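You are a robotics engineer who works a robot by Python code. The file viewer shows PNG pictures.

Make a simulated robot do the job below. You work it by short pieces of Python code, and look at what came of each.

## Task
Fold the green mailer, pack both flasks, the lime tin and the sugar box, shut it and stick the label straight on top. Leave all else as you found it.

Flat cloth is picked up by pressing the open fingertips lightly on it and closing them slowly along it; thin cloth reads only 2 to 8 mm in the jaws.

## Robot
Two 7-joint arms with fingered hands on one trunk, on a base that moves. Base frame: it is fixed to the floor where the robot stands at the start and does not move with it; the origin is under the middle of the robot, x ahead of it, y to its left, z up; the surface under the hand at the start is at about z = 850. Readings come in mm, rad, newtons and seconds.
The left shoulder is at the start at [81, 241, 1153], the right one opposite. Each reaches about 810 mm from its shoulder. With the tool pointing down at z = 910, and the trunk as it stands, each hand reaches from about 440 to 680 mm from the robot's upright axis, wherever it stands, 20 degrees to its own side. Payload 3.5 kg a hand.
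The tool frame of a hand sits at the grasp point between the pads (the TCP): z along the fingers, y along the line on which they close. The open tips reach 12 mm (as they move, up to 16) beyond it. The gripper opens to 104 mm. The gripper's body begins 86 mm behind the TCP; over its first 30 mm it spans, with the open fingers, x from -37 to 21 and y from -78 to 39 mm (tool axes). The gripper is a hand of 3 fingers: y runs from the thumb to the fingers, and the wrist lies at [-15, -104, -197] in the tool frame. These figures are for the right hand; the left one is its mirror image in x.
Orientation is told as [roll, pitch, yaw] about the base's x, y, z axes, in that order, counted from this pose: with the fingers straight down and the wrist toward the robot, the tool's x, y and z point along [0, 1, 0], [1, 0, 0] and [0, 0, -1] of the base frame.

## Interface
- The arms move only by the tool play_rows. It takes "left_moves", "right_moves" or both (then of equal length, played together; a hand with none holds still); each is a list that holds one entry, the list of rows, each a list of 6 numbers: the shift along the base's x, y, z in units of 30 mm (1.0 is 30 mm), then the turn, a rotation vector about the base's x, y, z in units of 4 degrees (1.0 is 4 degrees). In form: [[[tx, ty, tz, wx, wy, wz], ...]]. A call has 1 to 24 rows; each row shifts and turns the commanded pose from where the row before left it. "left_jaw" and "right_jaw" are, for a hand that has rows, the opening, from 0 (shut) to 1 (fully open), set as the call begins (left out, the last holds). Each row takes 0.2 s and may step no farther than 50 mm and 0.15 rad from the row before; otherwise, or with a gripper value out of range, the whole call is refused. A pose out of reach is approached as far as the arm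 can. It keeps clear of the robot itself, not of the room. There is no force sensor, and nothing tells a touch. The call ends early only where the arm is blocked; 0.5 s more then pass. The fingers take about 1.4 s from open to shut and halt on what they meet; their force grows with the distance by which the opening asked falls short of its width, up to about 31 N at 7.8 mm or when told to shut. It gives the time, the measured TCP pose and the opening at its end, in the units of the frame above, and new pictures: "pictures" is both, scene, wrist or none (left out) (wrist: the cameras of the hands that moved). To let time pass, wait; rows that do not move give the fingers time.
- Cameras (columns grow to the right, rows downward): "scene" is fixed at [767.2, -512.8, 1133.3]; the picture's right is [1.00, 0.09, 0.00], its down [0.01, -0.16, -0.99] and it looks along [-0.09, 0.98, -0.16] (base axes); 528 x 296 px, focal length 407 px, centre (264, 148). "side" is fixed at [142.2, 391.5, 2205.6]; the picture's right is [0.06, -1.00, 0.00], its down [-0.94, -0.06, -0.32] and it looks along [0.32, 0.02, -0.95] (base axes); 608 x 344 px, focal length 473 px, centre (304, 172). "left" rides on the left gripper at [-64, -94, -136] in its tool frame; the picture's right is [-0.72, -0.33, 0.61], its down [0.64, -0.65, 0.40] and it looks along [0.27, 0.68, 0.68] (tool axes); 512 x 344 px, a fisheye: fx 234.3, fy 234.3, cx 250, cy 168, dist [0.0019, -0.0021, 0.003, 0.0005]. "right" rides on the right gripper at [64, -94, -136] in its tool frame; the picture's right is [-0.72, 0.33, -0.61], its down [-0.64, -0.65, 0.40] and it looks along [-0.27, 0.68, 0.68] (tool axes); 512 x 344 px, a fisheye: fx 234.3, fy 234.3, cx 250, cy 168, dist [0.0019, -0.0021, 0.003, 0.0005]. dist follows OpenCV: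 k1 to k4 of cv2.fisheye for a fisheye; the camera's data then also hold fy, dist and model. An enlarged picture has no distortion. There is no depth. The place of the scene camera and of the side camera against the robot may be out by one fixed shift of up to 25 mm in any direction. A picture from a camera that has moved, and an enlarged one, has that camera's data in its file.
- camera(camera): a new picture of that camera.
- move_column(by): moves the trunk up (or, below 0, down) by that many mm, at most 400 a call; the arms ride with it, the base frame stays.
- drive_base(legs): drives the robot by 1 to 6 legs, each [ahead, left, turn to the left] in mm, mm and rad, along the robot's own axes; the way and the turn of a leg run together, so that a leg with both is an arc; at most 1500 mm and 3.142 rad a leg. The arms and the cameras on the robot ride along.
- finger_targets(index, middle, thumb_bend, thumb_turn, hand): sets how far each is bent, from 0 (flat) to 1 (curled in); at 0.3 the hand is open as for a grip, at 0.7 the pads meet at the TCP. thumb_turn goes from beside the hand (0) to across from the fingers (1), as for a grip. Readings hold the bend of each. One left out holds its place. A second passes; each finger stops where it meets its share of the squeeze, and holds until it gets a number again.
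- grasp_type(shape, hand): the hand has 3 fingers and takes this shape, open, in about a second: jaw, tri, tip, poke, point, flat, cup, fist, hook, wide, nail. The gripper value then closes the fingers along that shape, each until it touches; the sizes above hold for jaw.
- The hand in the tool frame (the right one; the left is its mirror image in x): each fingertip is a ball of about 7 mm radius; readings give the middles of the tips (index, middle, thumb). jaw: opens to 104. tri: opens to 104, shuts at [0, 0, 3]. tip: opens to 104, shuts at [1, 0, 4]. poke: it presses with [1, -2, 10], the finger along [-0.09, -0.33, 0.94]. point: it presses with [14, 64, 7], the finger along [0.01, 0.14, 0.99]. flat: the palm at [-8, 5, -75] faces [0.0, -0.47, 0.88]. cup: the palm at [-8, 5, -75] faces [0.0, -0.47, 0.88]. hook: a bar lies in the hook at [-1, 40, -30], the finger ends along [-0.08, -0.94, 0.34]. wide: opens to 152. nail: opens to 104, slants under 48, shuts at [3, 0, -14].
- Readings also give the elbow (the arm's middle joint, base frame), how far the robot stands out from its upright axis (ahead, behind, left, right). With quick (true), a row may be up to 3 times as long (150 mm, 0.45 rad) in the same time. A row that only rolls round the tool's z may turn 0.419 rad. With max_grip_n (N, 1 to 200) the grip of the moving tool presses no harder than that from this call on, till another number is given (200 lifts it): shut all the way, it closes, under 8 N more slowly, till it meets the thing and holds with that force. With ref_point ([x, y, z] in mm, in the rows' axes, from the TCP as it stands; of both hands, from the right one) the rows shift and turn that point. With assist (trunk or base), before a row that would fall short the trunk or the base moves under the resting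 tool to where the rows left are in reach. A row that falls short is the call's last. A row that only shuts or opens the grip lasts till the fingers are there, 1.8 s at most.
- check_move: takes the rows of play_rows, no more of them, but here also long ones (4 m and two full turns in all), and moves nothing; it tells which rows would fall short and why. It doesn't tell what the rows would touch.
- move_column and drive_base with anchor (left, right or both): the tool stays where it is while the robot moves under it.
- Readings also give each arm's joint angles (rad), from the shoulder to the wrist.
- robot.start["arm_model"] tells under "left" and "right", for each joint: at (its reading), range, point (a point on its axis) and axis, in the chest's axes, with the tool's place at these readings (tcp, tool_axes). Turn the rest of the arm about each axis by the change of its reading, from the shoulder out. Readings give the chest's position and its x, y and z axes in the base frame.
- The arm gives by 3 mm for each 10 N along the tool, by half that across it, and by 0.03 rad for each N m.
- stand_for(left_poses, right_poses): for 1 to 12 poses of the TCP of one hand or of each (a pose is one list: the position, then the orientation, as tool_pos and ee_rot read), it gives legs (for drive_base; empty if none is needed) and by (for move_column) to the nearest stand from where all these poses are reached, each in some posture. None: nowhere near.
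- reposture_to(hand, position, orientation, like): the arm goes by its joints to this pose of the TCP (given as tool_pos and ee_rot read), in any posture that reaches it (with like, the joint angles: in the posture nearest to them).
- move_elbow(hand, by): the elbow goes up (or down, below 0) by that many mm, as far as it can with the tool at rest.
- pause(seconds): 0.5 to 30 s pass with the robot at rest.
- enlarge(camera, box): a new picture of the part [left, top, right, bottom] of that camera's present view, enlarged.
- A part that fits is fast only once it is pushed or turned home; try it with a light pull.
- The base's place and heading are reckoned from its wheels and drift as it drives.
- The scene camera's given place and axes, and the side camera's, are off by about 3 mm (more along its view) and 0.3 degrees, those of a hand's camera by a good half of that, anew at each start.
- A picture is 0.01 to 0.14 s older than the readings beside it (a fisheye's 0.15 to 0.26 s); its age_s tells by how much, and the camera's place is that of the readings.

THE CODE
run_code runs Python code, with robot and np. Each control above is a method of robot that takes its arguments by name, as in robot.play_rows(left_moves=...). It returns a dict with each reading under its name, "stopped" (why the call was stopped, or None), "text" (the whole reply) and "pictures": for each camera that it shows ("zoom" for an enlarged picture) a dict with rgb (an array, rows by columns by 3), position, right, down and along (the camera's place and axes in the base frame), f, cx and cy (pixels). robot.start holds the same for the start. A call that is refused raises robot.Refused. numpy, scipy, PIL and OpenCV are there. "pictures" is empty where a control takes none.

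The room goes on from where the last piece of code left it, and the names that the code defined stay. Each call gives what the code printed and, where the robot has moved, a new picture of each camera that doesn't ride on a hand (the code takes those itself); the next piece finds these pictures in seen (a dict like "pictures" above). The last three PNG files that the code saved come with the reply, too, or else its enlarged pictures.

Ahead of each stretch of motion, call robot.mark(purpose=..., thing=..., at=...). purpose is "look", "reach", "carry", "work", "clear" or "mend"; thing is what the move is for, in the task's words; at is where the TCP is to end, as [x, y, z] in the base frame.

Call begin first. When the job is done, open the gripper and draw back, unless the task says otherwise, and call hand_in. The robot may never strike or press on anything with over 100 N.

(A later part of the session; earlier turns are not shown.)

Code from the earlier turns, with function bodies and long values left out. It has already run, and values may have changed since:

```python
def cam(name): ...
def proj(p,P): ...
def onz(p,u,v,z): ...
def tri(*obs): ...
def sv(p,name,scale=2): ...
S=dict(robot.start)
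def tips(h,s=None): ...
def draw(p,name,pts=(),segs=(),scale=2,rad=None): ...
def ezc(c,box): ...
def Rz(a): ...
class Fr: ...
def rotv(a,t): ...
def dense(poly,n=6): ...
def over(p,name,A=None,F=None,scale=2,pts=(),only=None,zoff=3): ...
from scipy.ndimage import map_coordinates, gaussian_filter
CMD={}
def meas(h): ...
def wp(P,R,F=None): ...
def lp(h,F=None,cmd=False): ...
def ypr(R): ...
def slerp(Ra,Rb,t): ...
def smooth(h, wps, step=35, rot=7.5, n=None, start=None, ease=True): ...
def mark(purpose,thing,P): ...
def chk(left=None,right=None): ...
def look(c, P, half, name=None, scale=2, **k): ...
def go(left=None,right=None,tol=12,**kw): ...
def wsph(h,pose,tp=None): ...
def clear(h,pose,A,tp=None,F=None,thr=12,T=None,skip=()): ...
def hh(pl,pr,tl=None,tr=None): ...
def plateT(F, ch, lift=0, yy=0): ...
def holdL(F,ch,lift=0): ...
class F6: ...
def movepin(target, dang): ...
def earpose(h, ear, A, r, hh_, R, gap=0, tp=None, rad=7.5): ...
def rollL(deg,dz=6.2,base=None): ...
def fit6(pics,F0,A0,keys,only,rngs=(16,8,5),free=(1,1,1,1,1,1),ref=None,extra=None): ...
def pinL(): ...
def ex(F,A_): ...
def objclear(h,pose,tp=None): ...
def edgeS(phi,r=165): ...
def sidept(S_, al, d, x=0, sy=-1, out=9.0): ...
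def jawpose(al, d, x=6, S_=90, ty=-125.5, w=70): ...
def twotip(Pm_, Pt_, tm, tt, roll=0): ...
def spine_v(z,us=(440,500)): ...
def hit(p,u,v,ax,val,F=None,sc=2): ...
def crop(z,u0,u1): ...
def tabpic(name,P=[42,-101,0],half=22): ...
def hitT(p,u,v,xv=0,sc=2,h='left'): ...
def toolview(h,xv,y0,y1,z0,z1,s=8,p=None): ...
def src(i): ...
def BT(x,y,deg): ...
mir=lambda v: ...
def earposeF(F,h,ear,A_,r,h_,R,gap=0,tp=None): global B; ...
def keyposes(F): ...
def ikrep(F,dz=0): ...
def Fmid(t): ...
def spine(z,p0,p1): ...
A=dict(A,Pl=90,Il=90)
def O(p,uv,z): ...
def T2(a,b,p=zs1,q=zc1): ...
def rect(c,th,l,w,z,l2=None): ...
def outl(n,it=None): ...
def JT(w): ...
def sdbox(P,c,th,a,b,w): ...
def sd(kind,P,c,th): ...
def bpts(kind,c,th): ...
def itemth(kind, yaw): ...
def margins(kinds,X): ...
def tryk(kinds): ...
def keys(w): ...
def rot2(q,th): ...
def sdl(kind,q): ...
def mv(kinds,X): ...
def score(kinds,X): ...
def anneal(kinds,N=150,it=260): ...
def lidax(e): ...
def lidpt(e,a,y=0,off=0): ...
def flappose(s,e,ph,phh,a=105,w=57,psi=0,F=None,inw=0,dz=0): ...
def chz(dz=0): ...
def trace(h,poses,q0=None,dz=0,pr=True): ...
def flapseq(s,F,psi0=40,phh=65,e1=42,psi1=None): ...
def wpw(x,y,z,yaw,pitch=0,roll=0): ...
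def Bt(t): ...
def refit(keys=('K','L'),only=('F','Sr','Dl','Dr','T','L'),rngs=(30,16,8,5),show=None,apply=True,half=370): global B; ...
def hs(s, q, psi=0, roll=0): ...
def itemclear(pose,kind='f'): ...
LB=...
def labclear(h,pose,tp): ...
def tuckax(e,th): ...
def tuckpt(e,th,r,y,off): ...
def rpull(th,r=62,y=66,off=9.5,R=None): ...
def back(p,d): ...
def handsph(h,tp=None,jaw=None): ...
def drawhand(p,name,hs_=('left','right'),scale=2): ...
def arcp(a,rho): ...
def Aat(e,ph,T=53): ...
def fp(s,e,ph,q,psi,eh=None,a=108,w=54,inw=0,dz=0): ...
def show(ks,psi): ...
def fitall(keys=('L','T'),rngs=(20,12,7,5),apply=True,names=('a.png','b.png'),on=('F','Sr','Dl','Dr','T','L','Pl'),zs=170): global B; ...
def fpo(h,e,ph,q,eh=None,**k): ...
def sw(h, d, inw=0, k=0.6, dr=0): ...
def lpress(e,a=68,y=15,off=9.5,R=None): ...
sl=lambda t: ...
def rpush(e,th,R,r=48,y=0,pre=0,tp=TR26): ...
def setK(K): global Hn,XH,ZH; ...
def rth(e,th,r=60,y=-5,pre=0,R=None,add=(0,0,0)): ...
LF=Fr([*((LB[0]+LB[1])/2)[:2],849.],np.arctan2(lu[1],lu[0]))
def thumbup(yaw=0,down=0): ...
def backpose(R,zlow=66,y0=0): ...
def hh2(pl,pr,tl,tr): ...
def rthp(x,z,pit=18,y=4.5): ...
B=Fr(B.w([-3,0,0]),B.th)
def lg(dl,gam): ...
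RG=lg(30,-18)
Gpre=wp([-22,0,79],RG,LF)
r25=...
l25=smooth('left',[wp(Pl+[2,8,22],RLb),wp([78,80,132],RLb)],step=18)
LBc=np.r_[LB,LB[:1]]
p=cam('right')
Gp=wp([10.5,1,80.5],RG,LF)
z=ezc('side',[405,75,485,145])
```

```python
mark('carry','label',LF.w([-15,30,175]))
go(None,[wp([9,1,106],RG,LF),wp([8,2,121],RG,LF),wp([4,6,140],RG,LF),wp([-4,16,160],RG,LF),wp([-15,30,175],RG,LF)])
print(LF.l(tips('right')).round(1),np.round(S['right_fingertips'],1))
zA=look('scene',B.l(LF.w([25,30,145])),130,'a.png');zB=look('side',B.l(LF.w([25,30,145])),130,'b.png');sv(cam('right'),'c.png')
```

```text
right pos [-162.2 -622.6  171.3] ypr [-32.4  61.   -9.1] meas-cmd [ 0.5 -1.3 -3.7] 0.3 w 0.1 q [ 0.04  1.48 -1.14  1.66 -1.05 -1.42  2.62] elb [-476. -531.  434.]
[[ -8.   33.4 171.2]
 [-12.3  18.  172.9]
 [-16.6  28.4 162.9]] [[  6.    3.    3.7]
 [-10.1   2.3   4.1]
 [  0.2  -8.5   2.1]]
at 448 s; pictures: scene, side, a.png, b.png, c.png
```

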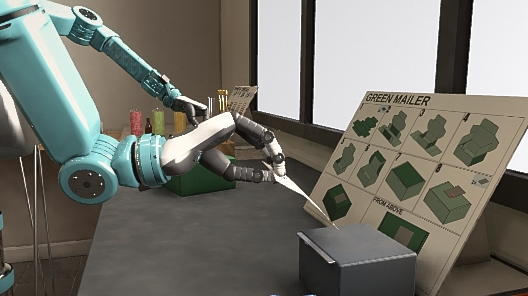

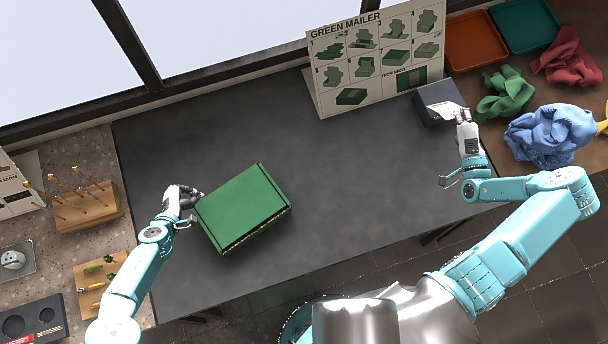

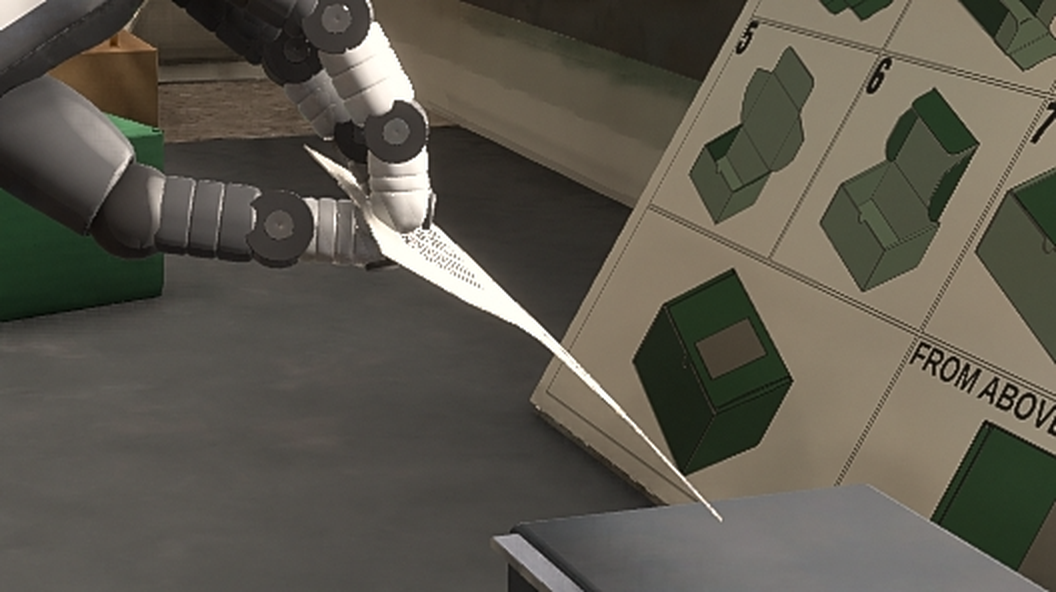

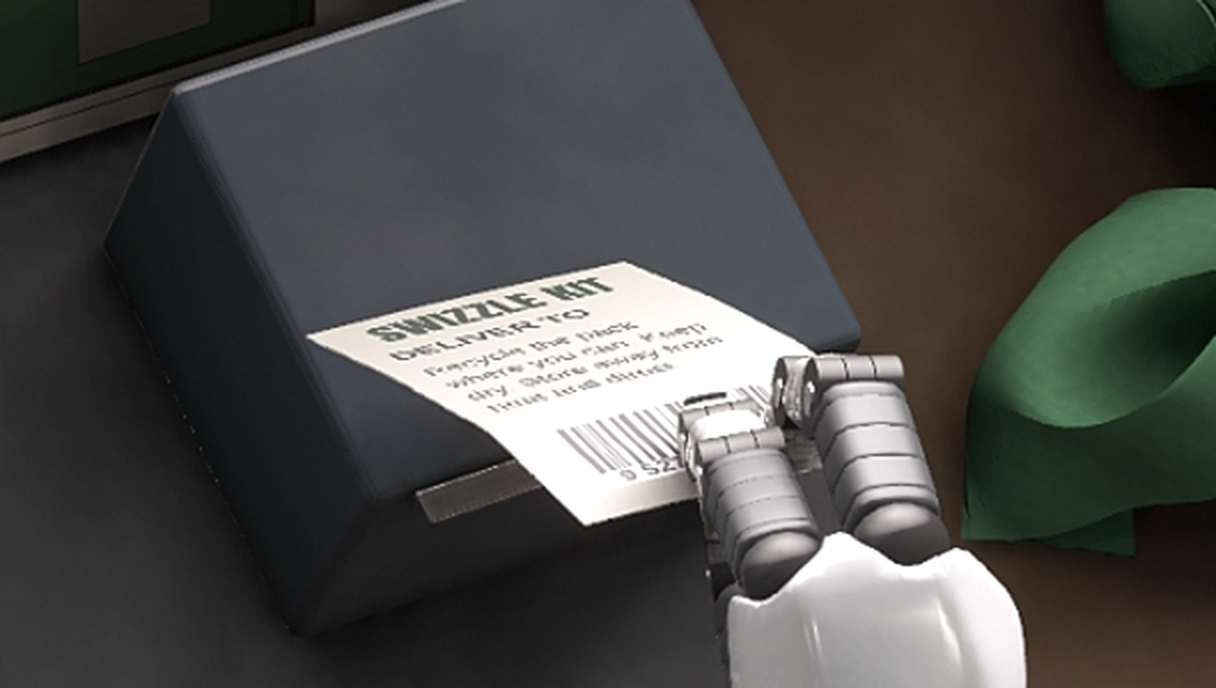

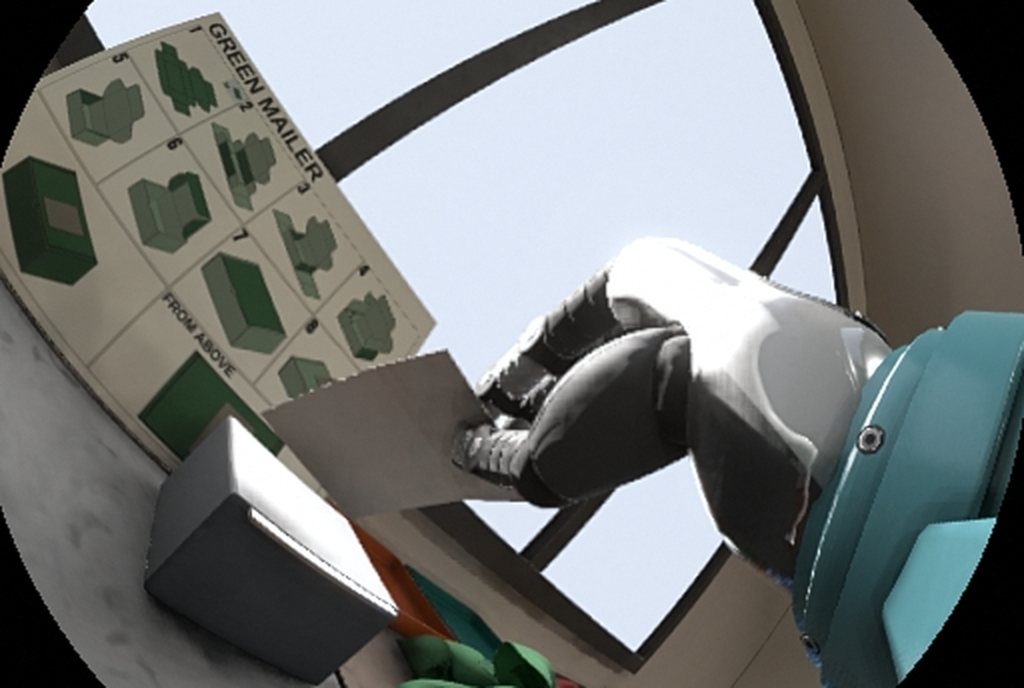

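```python
zR=look('right',B.l(LF.w([25,30,140])),75);sv(zR,'a.png')
pR=cam('right')
def T3(*obs): return tri(*[(p,u/2,v/2) for p,u,v in obs])
NL=T3((zB,585,526),(pR,446,351),(zA,305,147));FL=T3((zB,306,335),(pR,263,413));FR=T3((zB,625,262),(zA,721,520))
for n,x in(('NL',NL),('FL',FL),('FR',FR)): print(n,LF.l(x[0]).round(1),x[1])
print(np.linalg.norm(FL[0]-FR[0]),np.linalg.norm(FL[0]-NL[0]))
# board: label place in the FROM ABOVE picture
zF=ezc('side',[388,62,420,96]);sv(zF,'b.png')
```

```text
NL [-21.1  66.7 177.4] [0.3, 0.5, 0.7]
FL [ 62.9  69.  105.8] [1.1, 1.1]
FR [59.6 -6.3 96.7] [0.3, 0.3]
75.93494901487045 110.37952733322615
at 448 s; pictures: a.png, b.png
```

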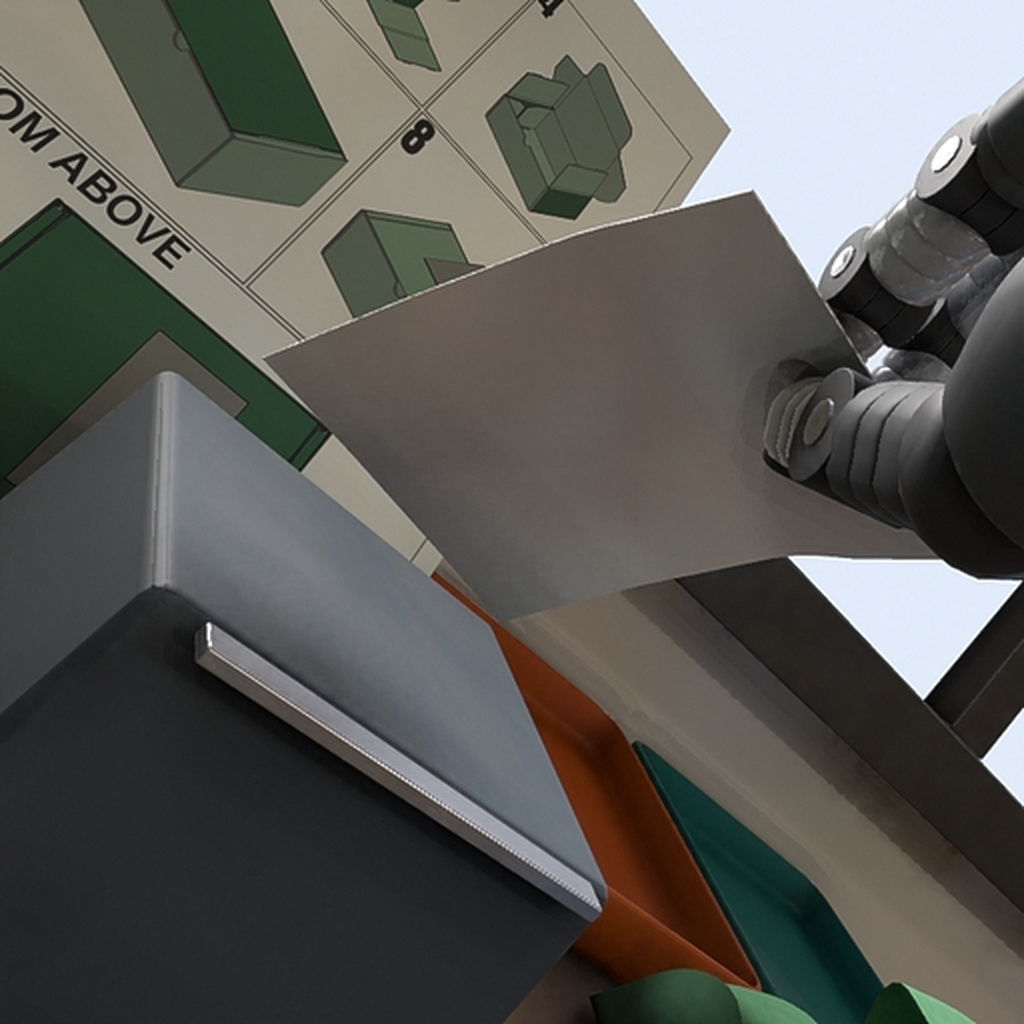

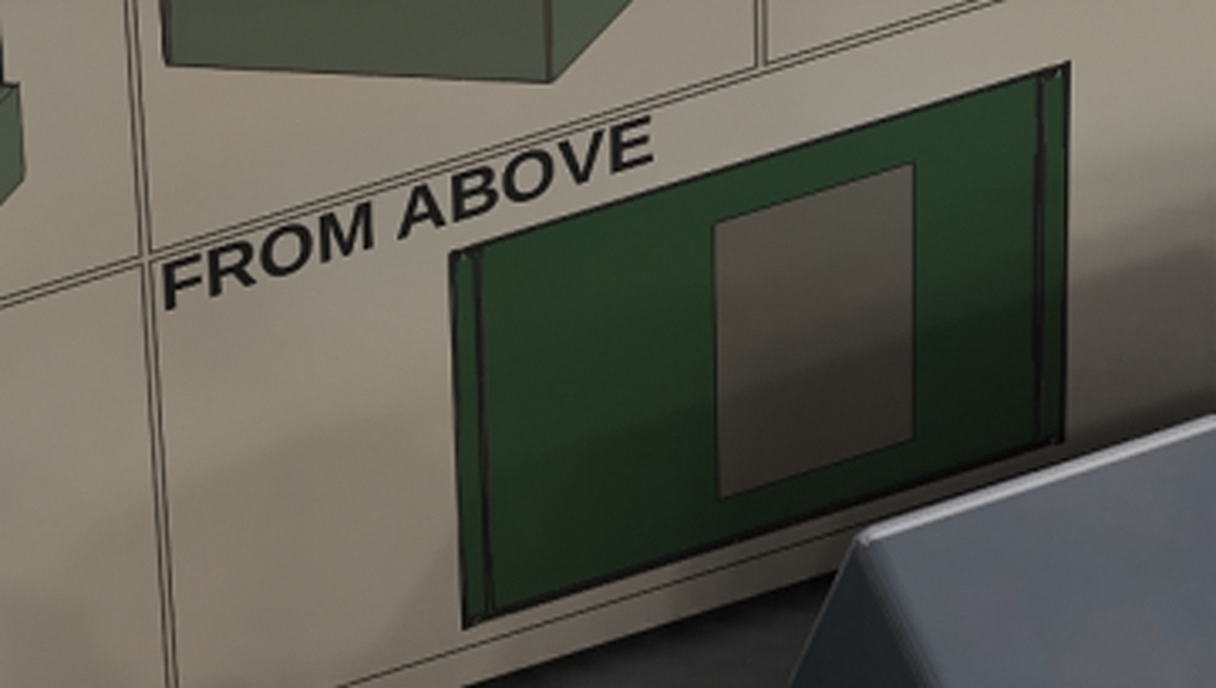

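```python
import cv2
NL=T3((zB,585,526),(zR,752,191),(zA,305,147));FL=T3((zB,306,335),(zR,264,357));FR=T3((zB,625,262),(zA,721,520),(zR,512,619))
KL=T3((zB,487,430),(zR,577,235));KR=T3((zA,525,331),(zR,790,556))
for n,x in(('NL',NL),('KL',KL),('FL',FL),('KR',KR),('FR',FR)): print(n,LF.l(x[0]).round(1),x[1])
d=lambda a,b:round(float(np.linalg.norm(a[0]-b[0])),1)
print(d(NL,KL),d(KL,FL),d(KR,FR),d(FL,FR),d(KL,KR))
Hm=cv2.getPerspectiveTransform(np.float32([(451,254),(1070,62),(1063,440),(465,629)]),np.float32([(78,117.5),(78,-117.5),(-78,-117.5),(-78,117.5)]))
q=cv2.perspectiveTransform(np.float32([[(715,225),(914,163),(913,438),(720,498)]]),Hm)[0];print(q.round(1),q.mean(0))
zl=look('side',[0,0,84],250);sv(zl,'a.png');over(zl,'b.png',A,only=['L','F','Pl','Pr'],zoff=0)
```

```text
NL [-21.1  66.8 177.6] [0.3, 0.3, 0.5]
KL [ 11.2  66.8 157.7] [0.3, 0.3]
FL [ 63.2  69.1 105. ] [0.6, 0.6]
KR [  7.6  -8.  147.9] [0.1, 0.1]
FR [59.  -7.  97.7] [1.2, 0.7, 1.3]
38.0 74.1 71.9 76.6 75.5
[[ 56.8  18.1]
 [ 56.8 -57.9]
 [-56.9 -58.1]
 [-56.6  17.6]] [  0.043 -20.083]
at 448 s; pictures: a.png, b.png
```

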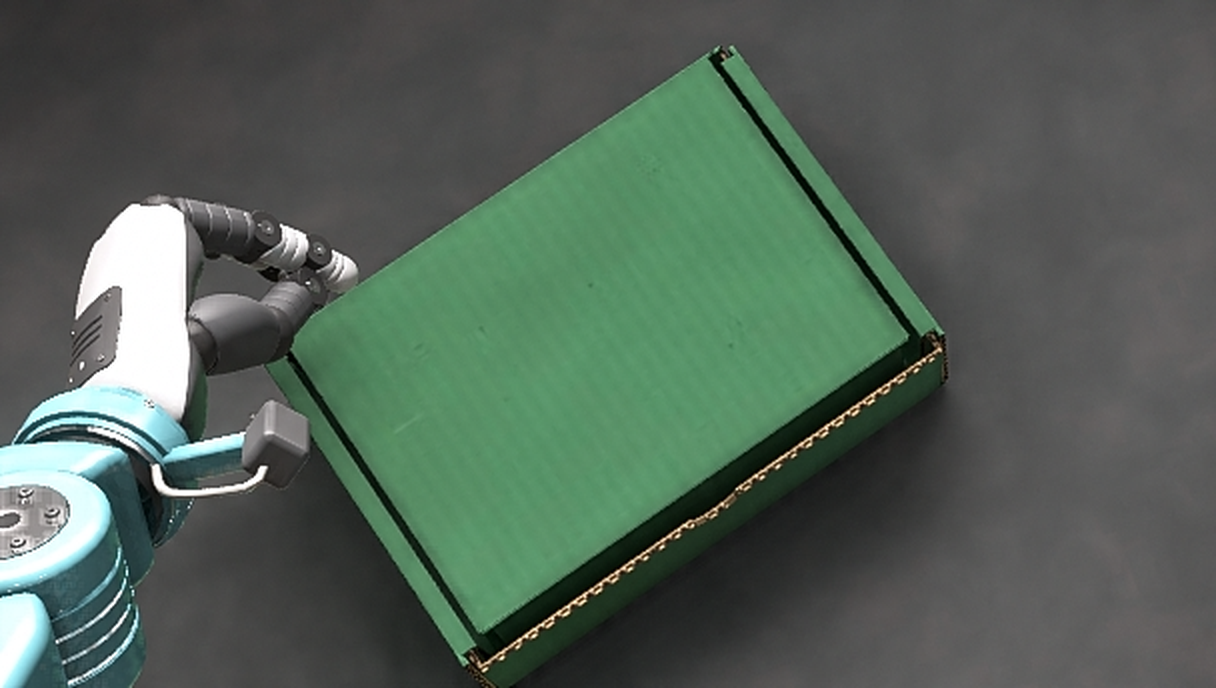

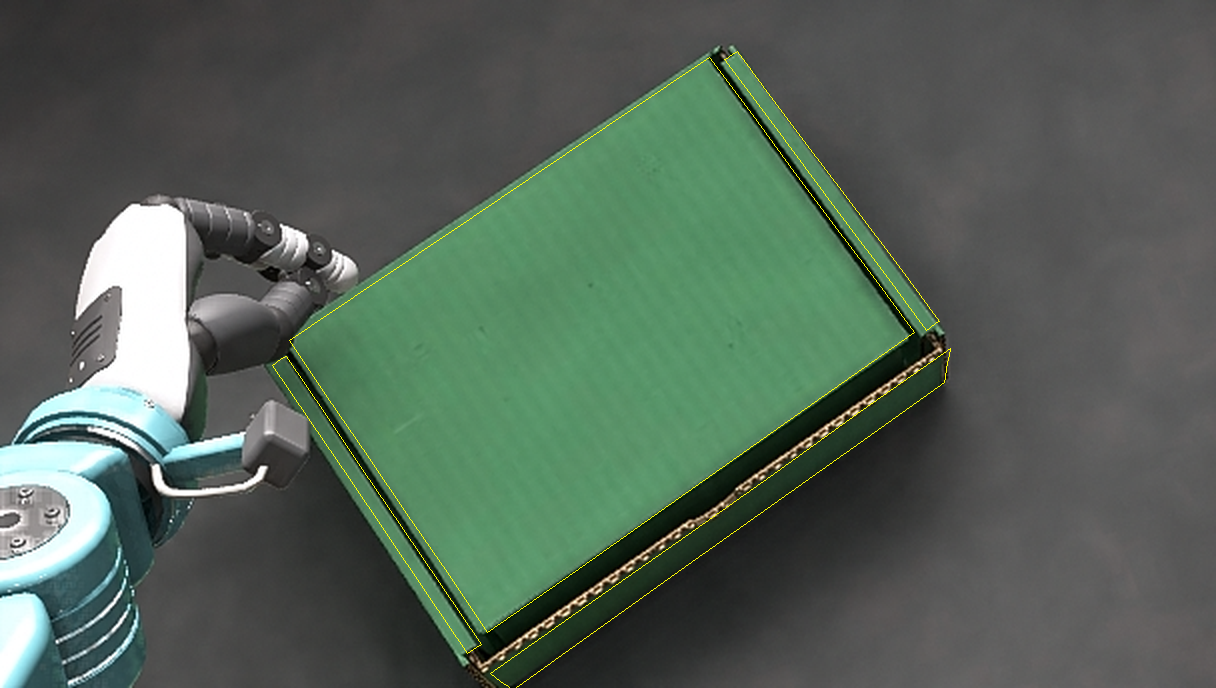

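```python
lc=np.array([onz(zl,u/2,v/2,849+83.4) for u,v in((712,53),(908,339),(484,634))]);print(B.l(lc).round(1))
ey=lc[2]-lc[1];ex=lc[0]-lc[1];thl=(np.arctan2(ey[1],ey[0])-np.pi/2)*0.6+0.4*np.arctan2(ex[1],ex[0]);print(np.degrees([np.arctan2(ey[1],ey[0])-np.pi/2-B.th,np.arctan2(ex[1],ex[0])-B.th]),np.linalg.norm(ey),np.linalg.norm(ex))
cen=(lc[0]+lc[2])/2;LD=Fr([cen[0],cen[1],849.],thl);print('lid centre',B.l(LD.o))
Pm,Rm=meas('right');Pc,Rc=CMD['right']
yL=(FL[0]-FR[0]+KL[0]-KR[0]);yL/=np.linalg.norm(yL);x1=KL[0]-NL[0];x1-=yL*(x1@yL);x1/=np.linalg.norm(x1)
Lt=Rm.T@np.c_[x1,yL,np.cross(x1,yL)];Ht=Rm.T@((KL[0]+KR[0])/2-Pm);print(Lt.round(2),Ht.round(1))
TRs=np.array(S['right_fingertips'],float)
EX,EY,ZL=55,-20,83.8
def labpose(beta,s1=36,ex=EX,lift=0,ey=EY,yaw=0,roll=0,Lg=75.5):
    # long part at slope beta with its far edge at ex; first part at slope s1
    Rw=LD.R@Rz(np.radians(yaw))@rotv([1,0,0],np.radians(roll))@rotv([0,1,0],np.radians(s1))@Lt.T
    H=LD.w([ex-Lg*np.cos(np.radians(beta)),ey,ZL+lift+Lg*np.sin(np.radians(beta))]);return H-Rw@Ht,Rw
for s1 in(30,35,40):
    p=labpose(3,s1);s=wsph('right',p,TRs);print(s1,B.l(p[0]).round(1),ypr(B.R.T@p[1]).round(0),clear('right',p,A,TRs,thr=15),B.l(p[0]+p[1]@[-15,-104,-197]).round(0))
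hov=labpose(47,33,lift=9)
r26=smooth('right',[(B.w([-140,-470,200]),slerp(Rc,hov[1],0.3)),(B.w([-60,-170,195]),slerp(Rc,hov[1],0.85)),(hov[0]+B.R@[-4,-25,14],hov[1]),hov],step=38)
print(len(r26),[round(hh(CMD['left'],p,JT(0),TRs)) for p in r26[-4:]]);print(chk(None,r26+[labpose(25,36),labpose(4,38)]))
```

```text
[[  79.7 -107.    83.4]
 [ -71.7 -101.2   83.4]
 [ -70.4  106.5   83.4]]
[-0.354 -2.202] 207.7365410134109 151.54512609825252
lid centre [ 4.627 -0.233  0.   ]
[[ 0.33  0.94 -0.11]
 [-0.02  0.12  0.99]
 [ 0.95 -0.32  0.06]] [ 9.8 -4.1 28. ]
30 [-40.2 -19.1 105.6] [-15.  64. -15.] {'F': (4, (1, -24, -34)), 'L': (-1, (0, -21, -12)), 'T': (2, (0, -22, -23))} [-260.   21.  102.]
35 [-38.5 -19.1 107.6] [-13.  59. -16.] {'F': (9, (1, -24, -34)), 'L': (3, (0, -21, -12)), 'T': (6, (0, -22, -23))} [-258.   21.  123.]
40 [-36.7 -19.1 109.5] [-12.  54. -17.] {'F': (15, (0, -22, -23)), 'L': (7, (0, -21, -12)), 'T': (10, (0, -21, -12))} [-254.   21.  144.]
19 [158, 127, 100, 92]
every row is in reach
at 448 s; pictures: scene, side
```

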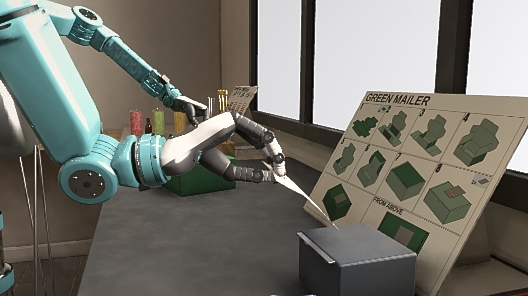

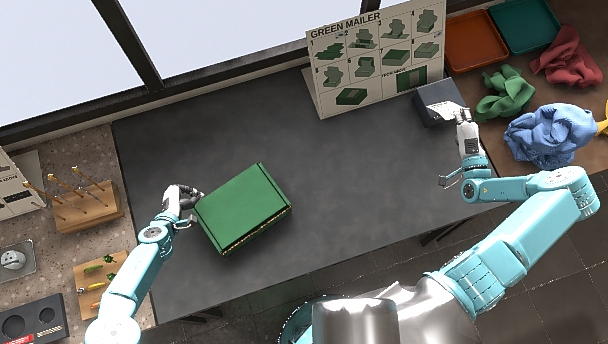

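```python
def edgefit(p,F,a,b,z,mode,rg=5,n=40,chan=None):
    # fit a line to an edge near the segment a-b (frame F, height z); mode +1/-1: brightness rises/falls toward the left normal, 0: dark line
    a=np.array(a,float);b=np.array(b,float);t=(b-a)/np.linalg.norm(b-a);nn=np.array([-t[1],t[0]]);g=p['rgb'].astype(float)[...,1] if chan is None else chan(p['rgb'].astype(float))
    s=np.arange(-rg,rg+.01,0.1);U=[];V=[]
    for k in np.linspace(0,1,n):
        P=a+(b-a)*k+s[:,None]*nn;xy=proj(p,F.w(np.c_[P,np.full(len(s),z)]))-0.5;v=map_coordinates(g,[xy[:,1],xy[:,0]],order=1)
        w=np.maximum((v.max()+v.min())/2-v,0) if mode==0 else np.maximum(mode*np.gradient(v),0)**3
        if w.sum()>0: U.append(k*np.linalg.norm(b-a));V.append((w*s).sum()/w.sum())
    U=np.array(U);V=np.array(V);c=np.polyfit(U,V,1)
    for _ in range(3):
        r=V-np.polyval(c,U);m=abs(r)<max(2*np.median(abs(r)),0.15);c=np.polyfit(U[m],V[m],1)
    return round(float(np.degrees(np.arctan(c[0]))),2),((a+b)/2+nn*np.polyval(c,U.mean())).round(1),round(float(np.std(r[m])),2)
print('back',edgefit(zl,B,(81,-95),(81,65),83.4,+1))
print('front',edgefit(zl,B,(-71,-95),(-71,95),83.4,-1,rg=4))
print('gap L',edgefit(zl,B,(-60,109),(60,109),83.5,0))
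print('gap R',edgefit(zl,B,(-60,-106),(60,-106),83.5,0))
print('outer L',edgefit(zl,B,(-60,119),(55,119),84,-1,rg=4))
print('outer R',edgefit(zl,B,(-60,-117),(60,-117),84,+1,rg=4))
```

```text
back (-0.49, array([ 81.4, -15. ]), 0.07)
front (-0.51, array([-71.,   0.]), 0.07)
gap L (-0.43, array([  0., 109.]), 0.07)
gap R (-0.65, array([   0., -105.]), 0.06)
outer L (-0.64, array([ -2.5, 119.3]), 0.07)
outer R (-0.46, array([   0. , -115.1]), 0.08)
at 448 s; pictures: none, as the robot has not moved
```

```python
LD=Fr(B.w([5.2,2.0,0]),B.th-np.radians(0.53))
hov=labpose(48,35,lift=11)
r26=smooth('right',[(B.w([-140,-480,198]),slerp(Rc,hov[1],0.3)),(B.w([-55,-180,195]),slerp(Rc,hov[1],0.85)),(hov[0]+B.R@[-3,-25,13],hov[1]),hov],step=38)
mark('carry','label',labpose(3,38)[0])
go(None,r26)
zA=look('scene',[10,-20,125],110,'a.png');zB=look('side',[10,-20,115],130,'b.png');zR=look('right',[15,-20,125],75,'c.png')
print(LD.l(meas('right')[0]),LD.l(hov[0]))
```

```text
right pos [-12.4 -19.2 171.9] ypr [-13.   59.1 -16. ] meas-cmd [ 0.5 -1.7  1.1] 0.2 w 0.1 q [ 0.5   0.09 -1.29  1.5  -1.21 -1.42  1.33] elb [-338. -237.  219.]
[-17.424 -21.37  171.9  ] [-17.913 -19.673 170.786]
at 453 s; pictures: scene, side, a.png, b.png, c.png
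```

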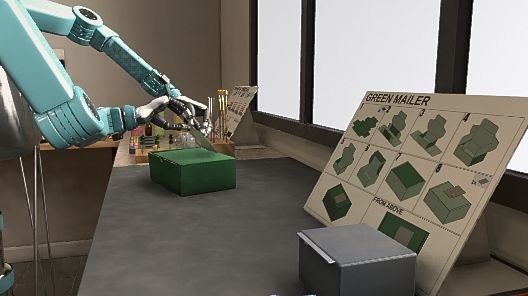

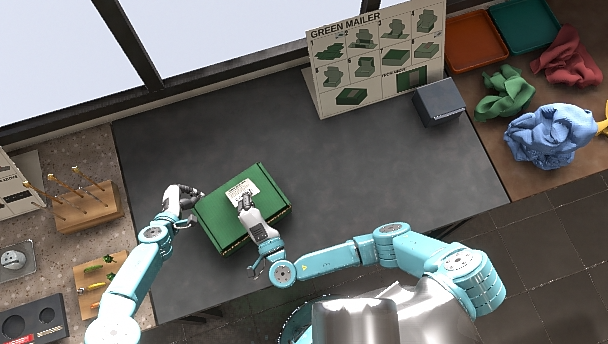

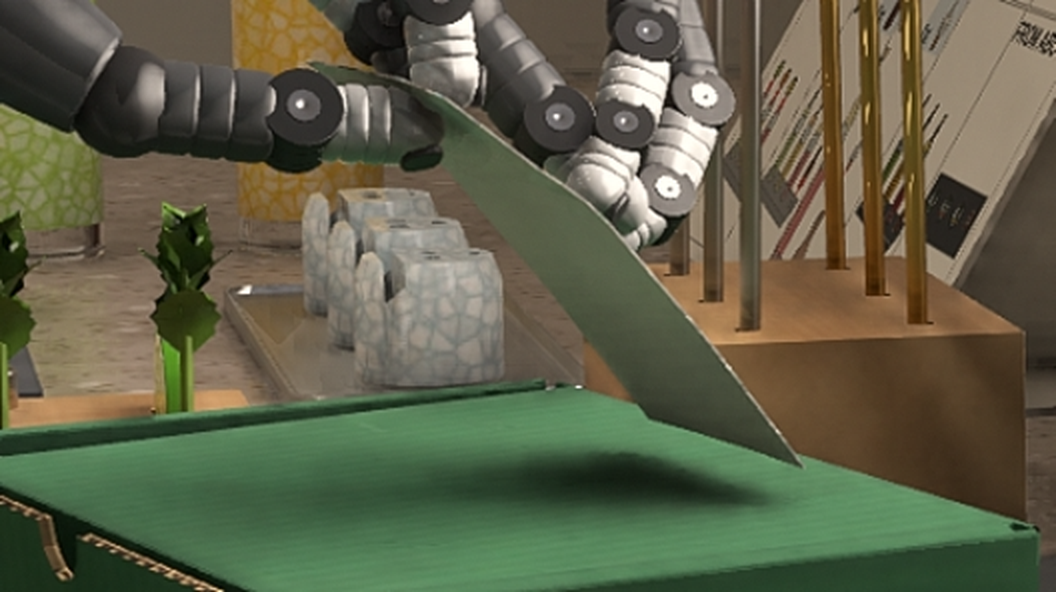

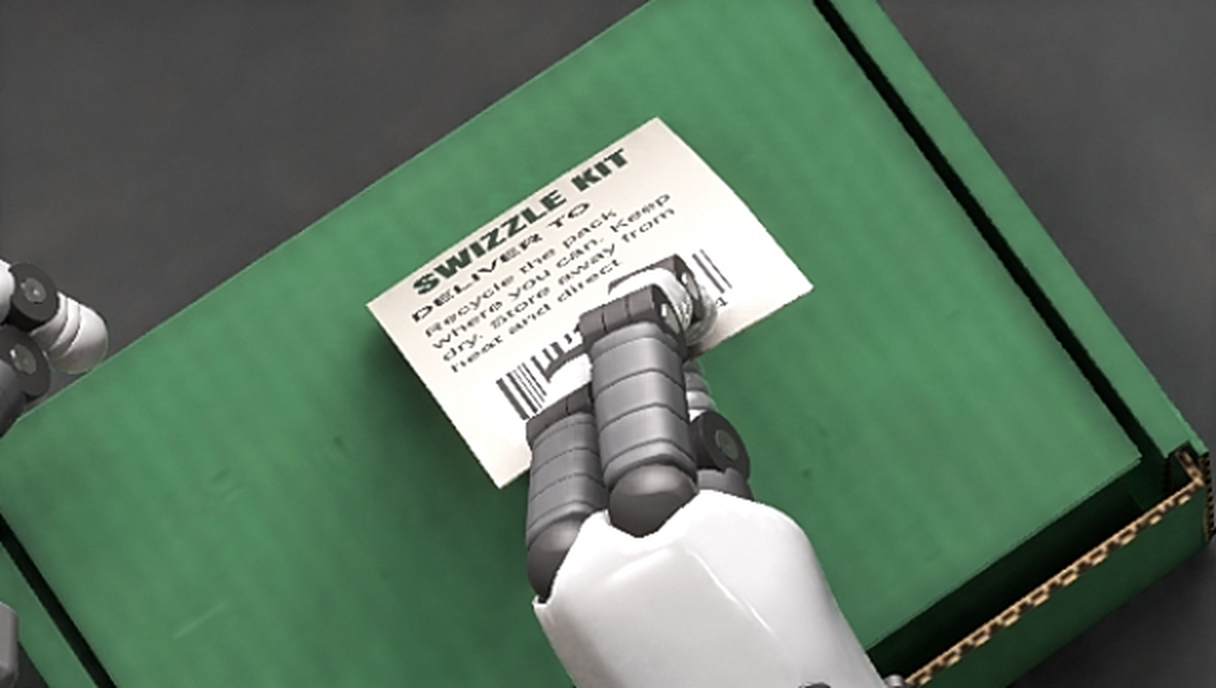

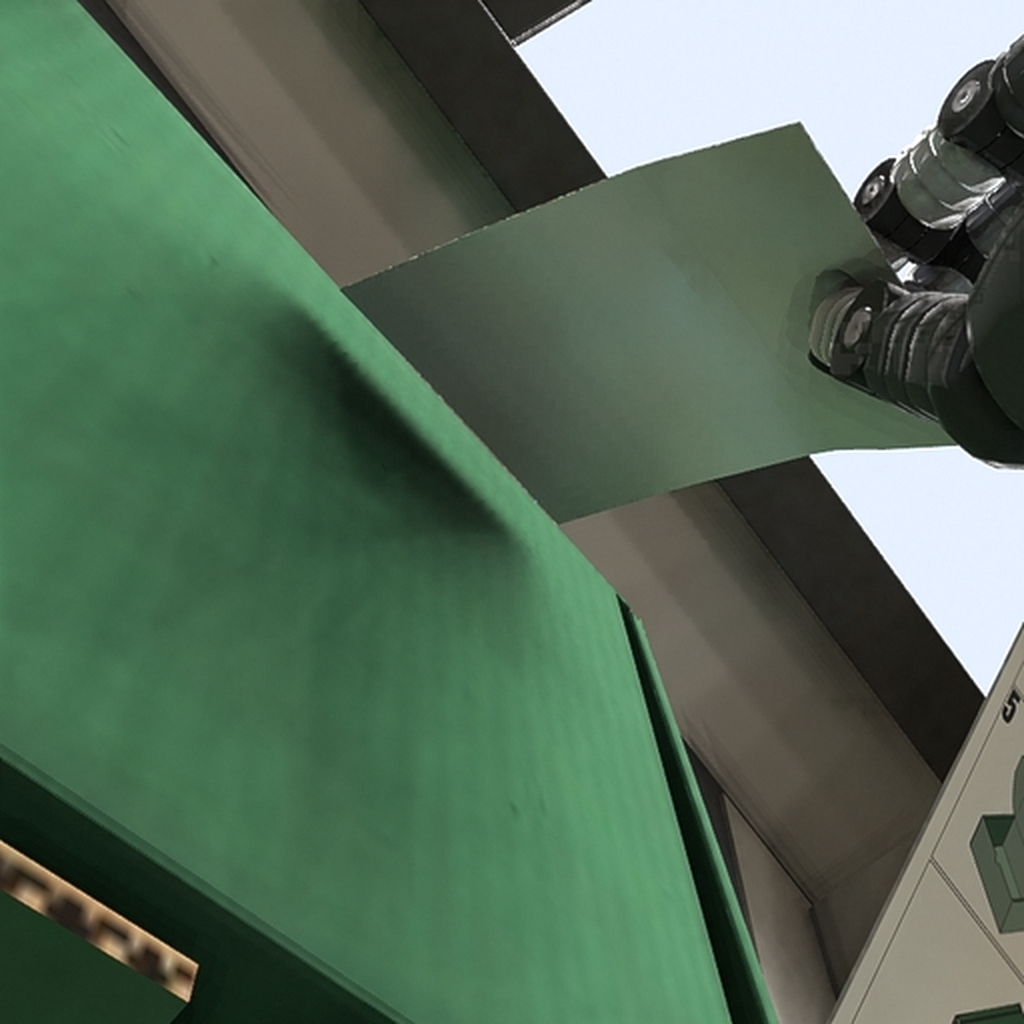

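```python
for n,obs in (('FL',[(zB,367,305),(zR,341,289)]),('FL3',[(zB,367,305),(zR,341,289),(zA,645,416)]),('FR',[(zB,657,117),(zR,559,523)]),('FR3',[(zB,657,117),(zR,559,523),(zA,803,467)]),('FR_AB',[(zB,657,117),(zA,803,467)]),('NL',[(zB,500,489),(zR,800,123)])):
    X,r=T3(*obs);print(n,LD.l(X).round(1),r)
sv(zB,'a.png',2);sv(zR,'b.png',2);sv(zA,'c.png',2)
print(Ht,Lt)
print(lp('right',LD),lp('left',LD))
```

```text
FL [50.9 14.9 90.6] [0.1, 0.1]
FL3 [50.5 15.  90.9] [0.3, 0.2, 0.3]
FR [ 50.  -60.6  91.3] [0.6, 0.6]
FR3 [ 49.9 -60.6  91.1] [0.6, 0.7, 0.4]
FR_AB [ 49.6 -61.1  91. ] [0.2, 0.2]
NL [-25.6  16.6 172.8] [0.2, 0.2]
[ 9.752 -4.119 28.012] [[ 0.326  0.939 -0.109]
 [-0.022  0.123  0.992]
 [ 0.945 -0.321  0.061]]
(array([-17.424, -21.37 , 171.9  ]), array([[ 0.207,  0.552,  0.807],
       [ 0.939,  0.12 , -0.323],
       [-0.275,  0.825, -0.494]])) (array([ 71.057,  77.459, 132.2  ]), array([[ 0.034,  0.998, -0.054],
       [ 0.788, -0.06 , -0.613],
       [-0.615, -0.022, -0.788]]))
at 453 s; pictures: a.png, b.png, c.png
```

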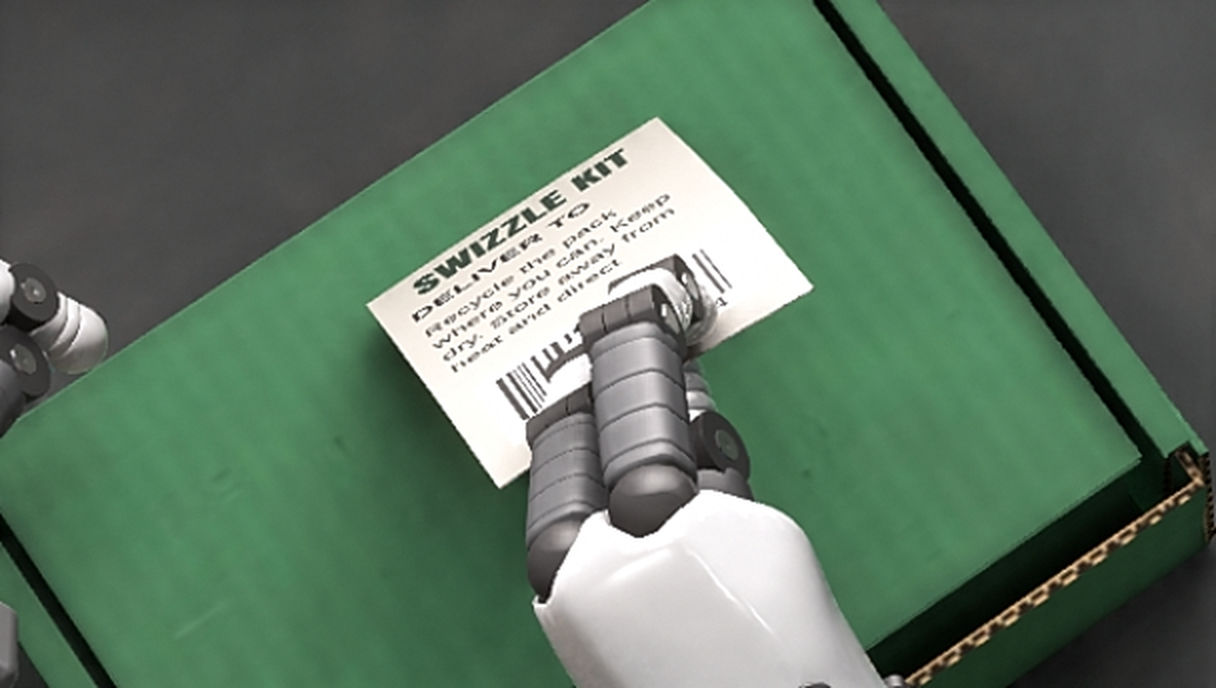

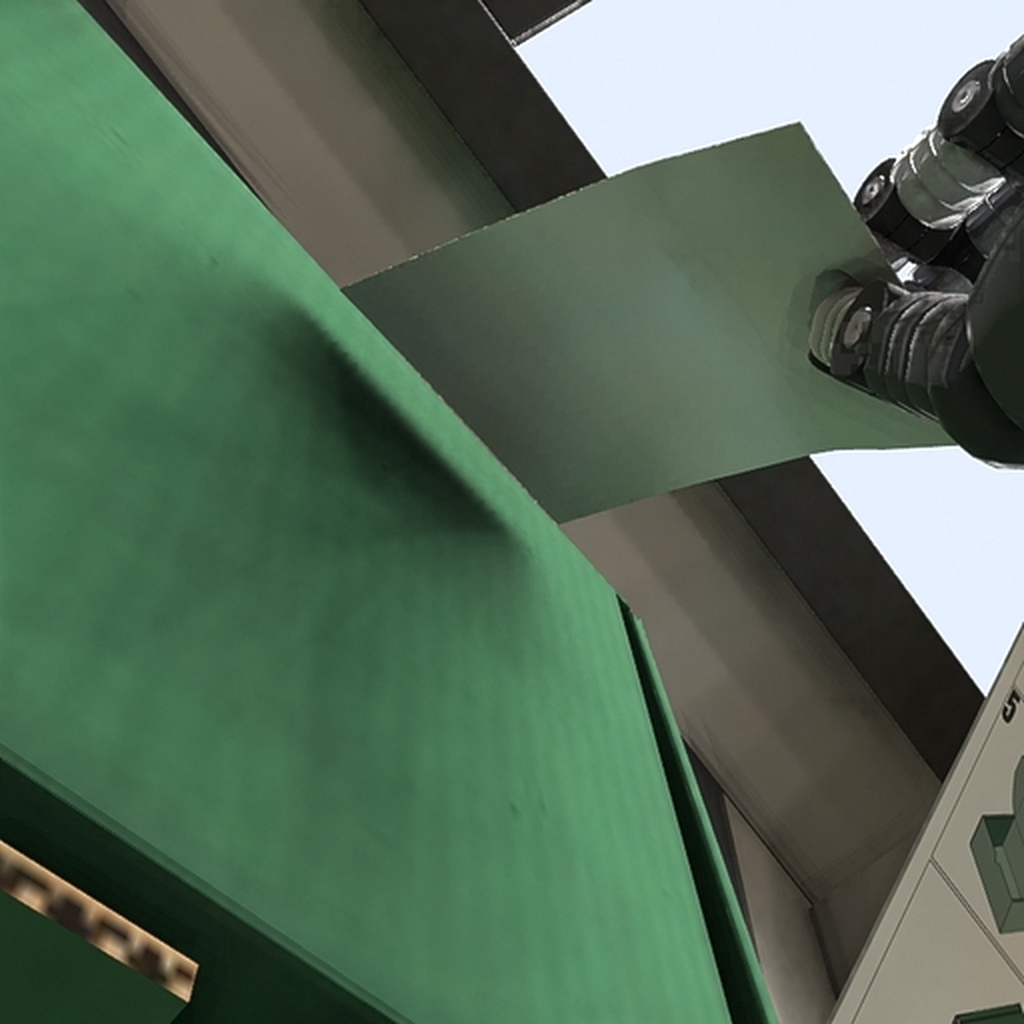

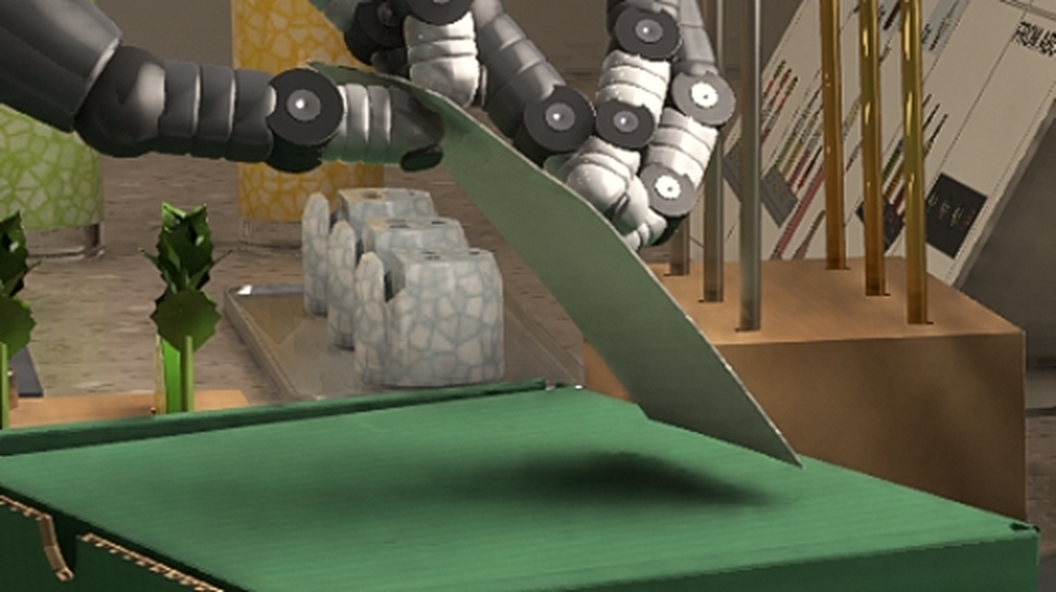

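```python
kw=dict(ey=-17.7,yaw=0.6,ex=54.3)
wps=[labpose(53,35,lift=0,**kw)]+[labpose(b,s,lift=-1,**kw) for b,s in((46,35),(38,35.5),(30,36),(22,36.5),(14,37))]
tpR=np.array(S['right_fingertips']);tpL=np.array(S['left_fingertips'])
for w in wps: print(LD.l(w[0]).round(1),clear('right',w,A,tpR,thr=20),hh2(CMD['left'],w,tpL,tpR))
path=smooth('right',wps,step=9,rot=4)
print(len(path),chk(None,path)[:200])
```

```text
[-13.5 -17.6 164. ] {} (87, [-64.0, -94.0, -136.0], [14.0, 27.0, -84.0])
[-20.5 -17.6 157. ] {} (94, [-64.0, -94.0, -136.0], [14.0, 27.0, -84.0])
[-27.4 -17.6 149.4] {} (100, [-64.0, -94.0, -136.0], [14.0, 27.0, -84.0])
[-33.1 -17.6 140.8] {} (107, [-64.0, -94.0, -136.0], [14.0, 27.0, -84.0])
[-37.6 -17.6 131.5] {} (112, [-12.0, 4.0, 4.0], [6.0, 17.0, -1.0])
[-40.6 -17.6 121.7] {'L': (18, (0, -21, -12))} (114, [-12.0, 4.0, 4.0], [6.0, 17.0, -1.0])
9 every row is in reach
at 453 s; pictures: scene, side
```

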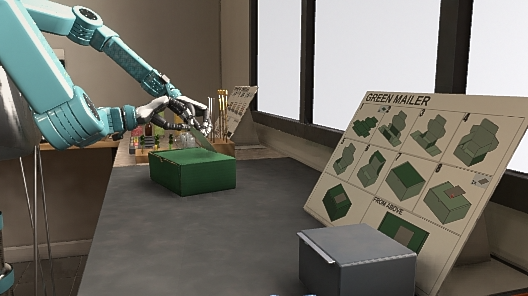

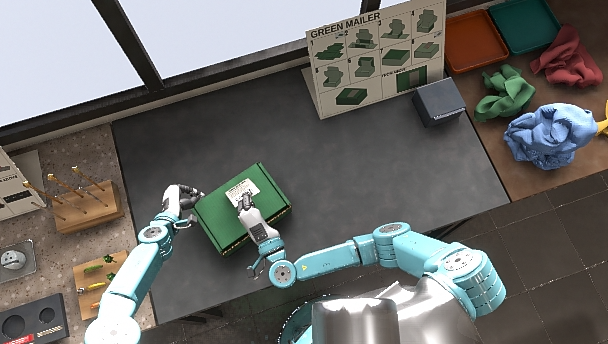

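```python
z1=ezc('side',[372,52,442,102]);sv(z1,'a.png',2)
z2=ezc('scene',[340,165,490,270]);sv(z2,'b.png',2)
```

```text
at 453 s; pictures: a.png, b.png
```

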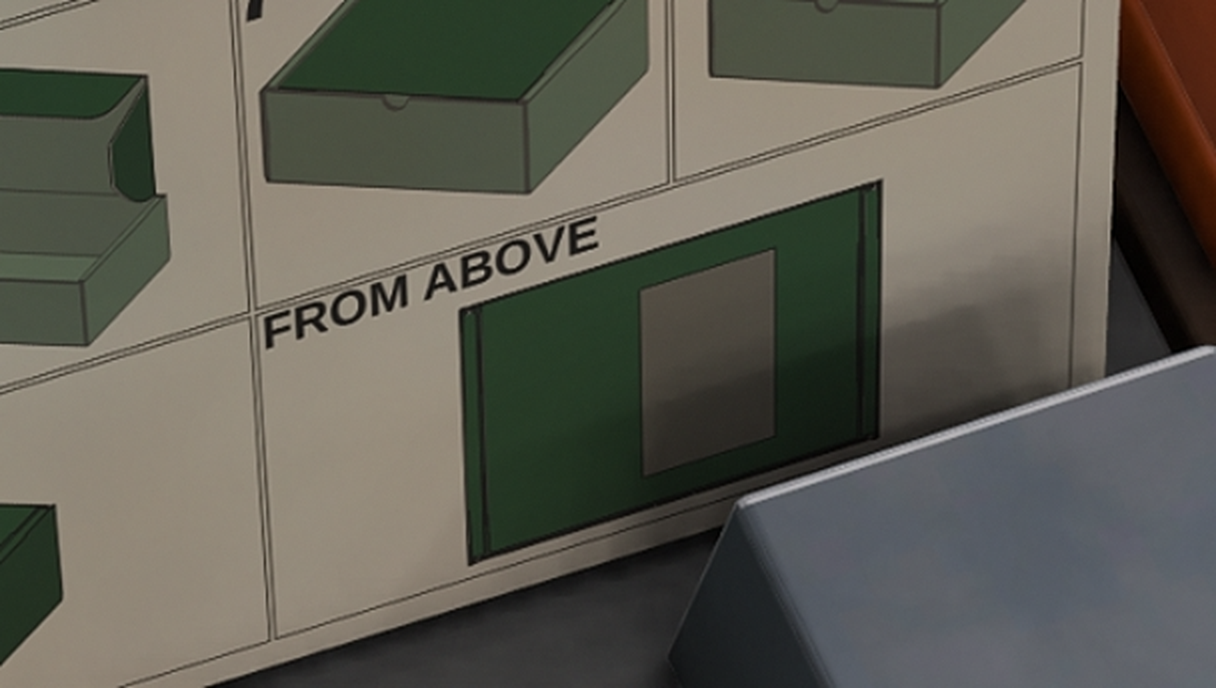

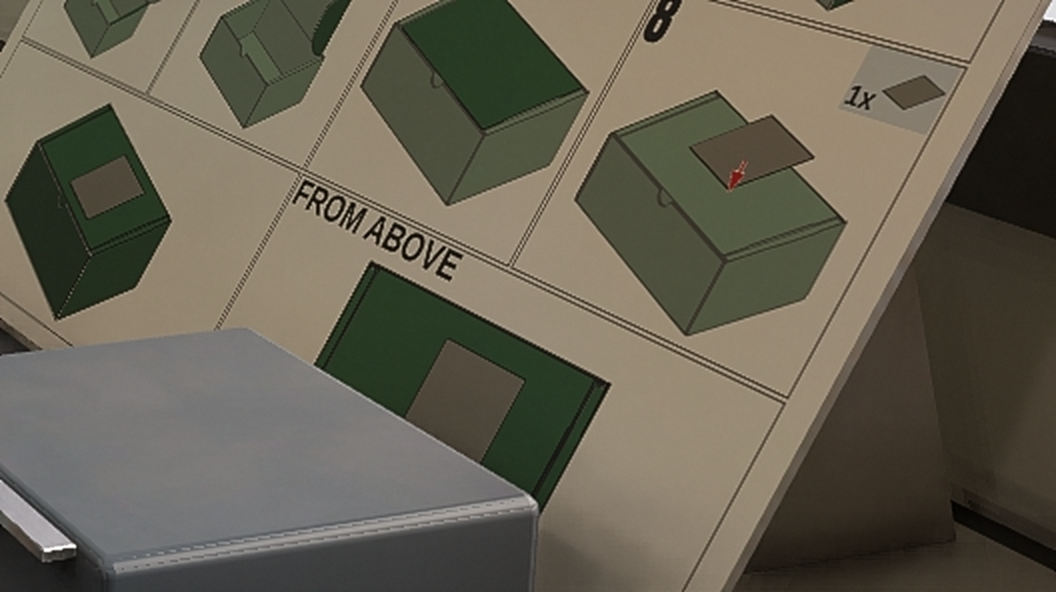

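```python
mark('carry','label',wps[-1][0])
r=go(None,path)
print(lp('right',LD)[0].round(1),lp('right',LD,cmd=True)[0].round(1))
zB=look('side',[3,-18,90],130,'a.png');zR=look('right',[10,-18,90],75,'b.png');zA=look('scene',[3,-18,100],110,'c.png')
```

```text
right pos [-33.6 -15.8 119.9] ypr [-11.5  57.1 -16.2] meas-cmd [ 2.  -0.6 -1.8] 0.2 w 0.1 q [ 0.45  0.08 -1.34  1.39 -1.24 -1.43  1.45] elb [-356. -232.  210.]
[-38.7 -18.2 119.9] [-40.6 -17.6 121.7]
at 455 s; pictures: scene, side, a.png, b.png, c.png
```

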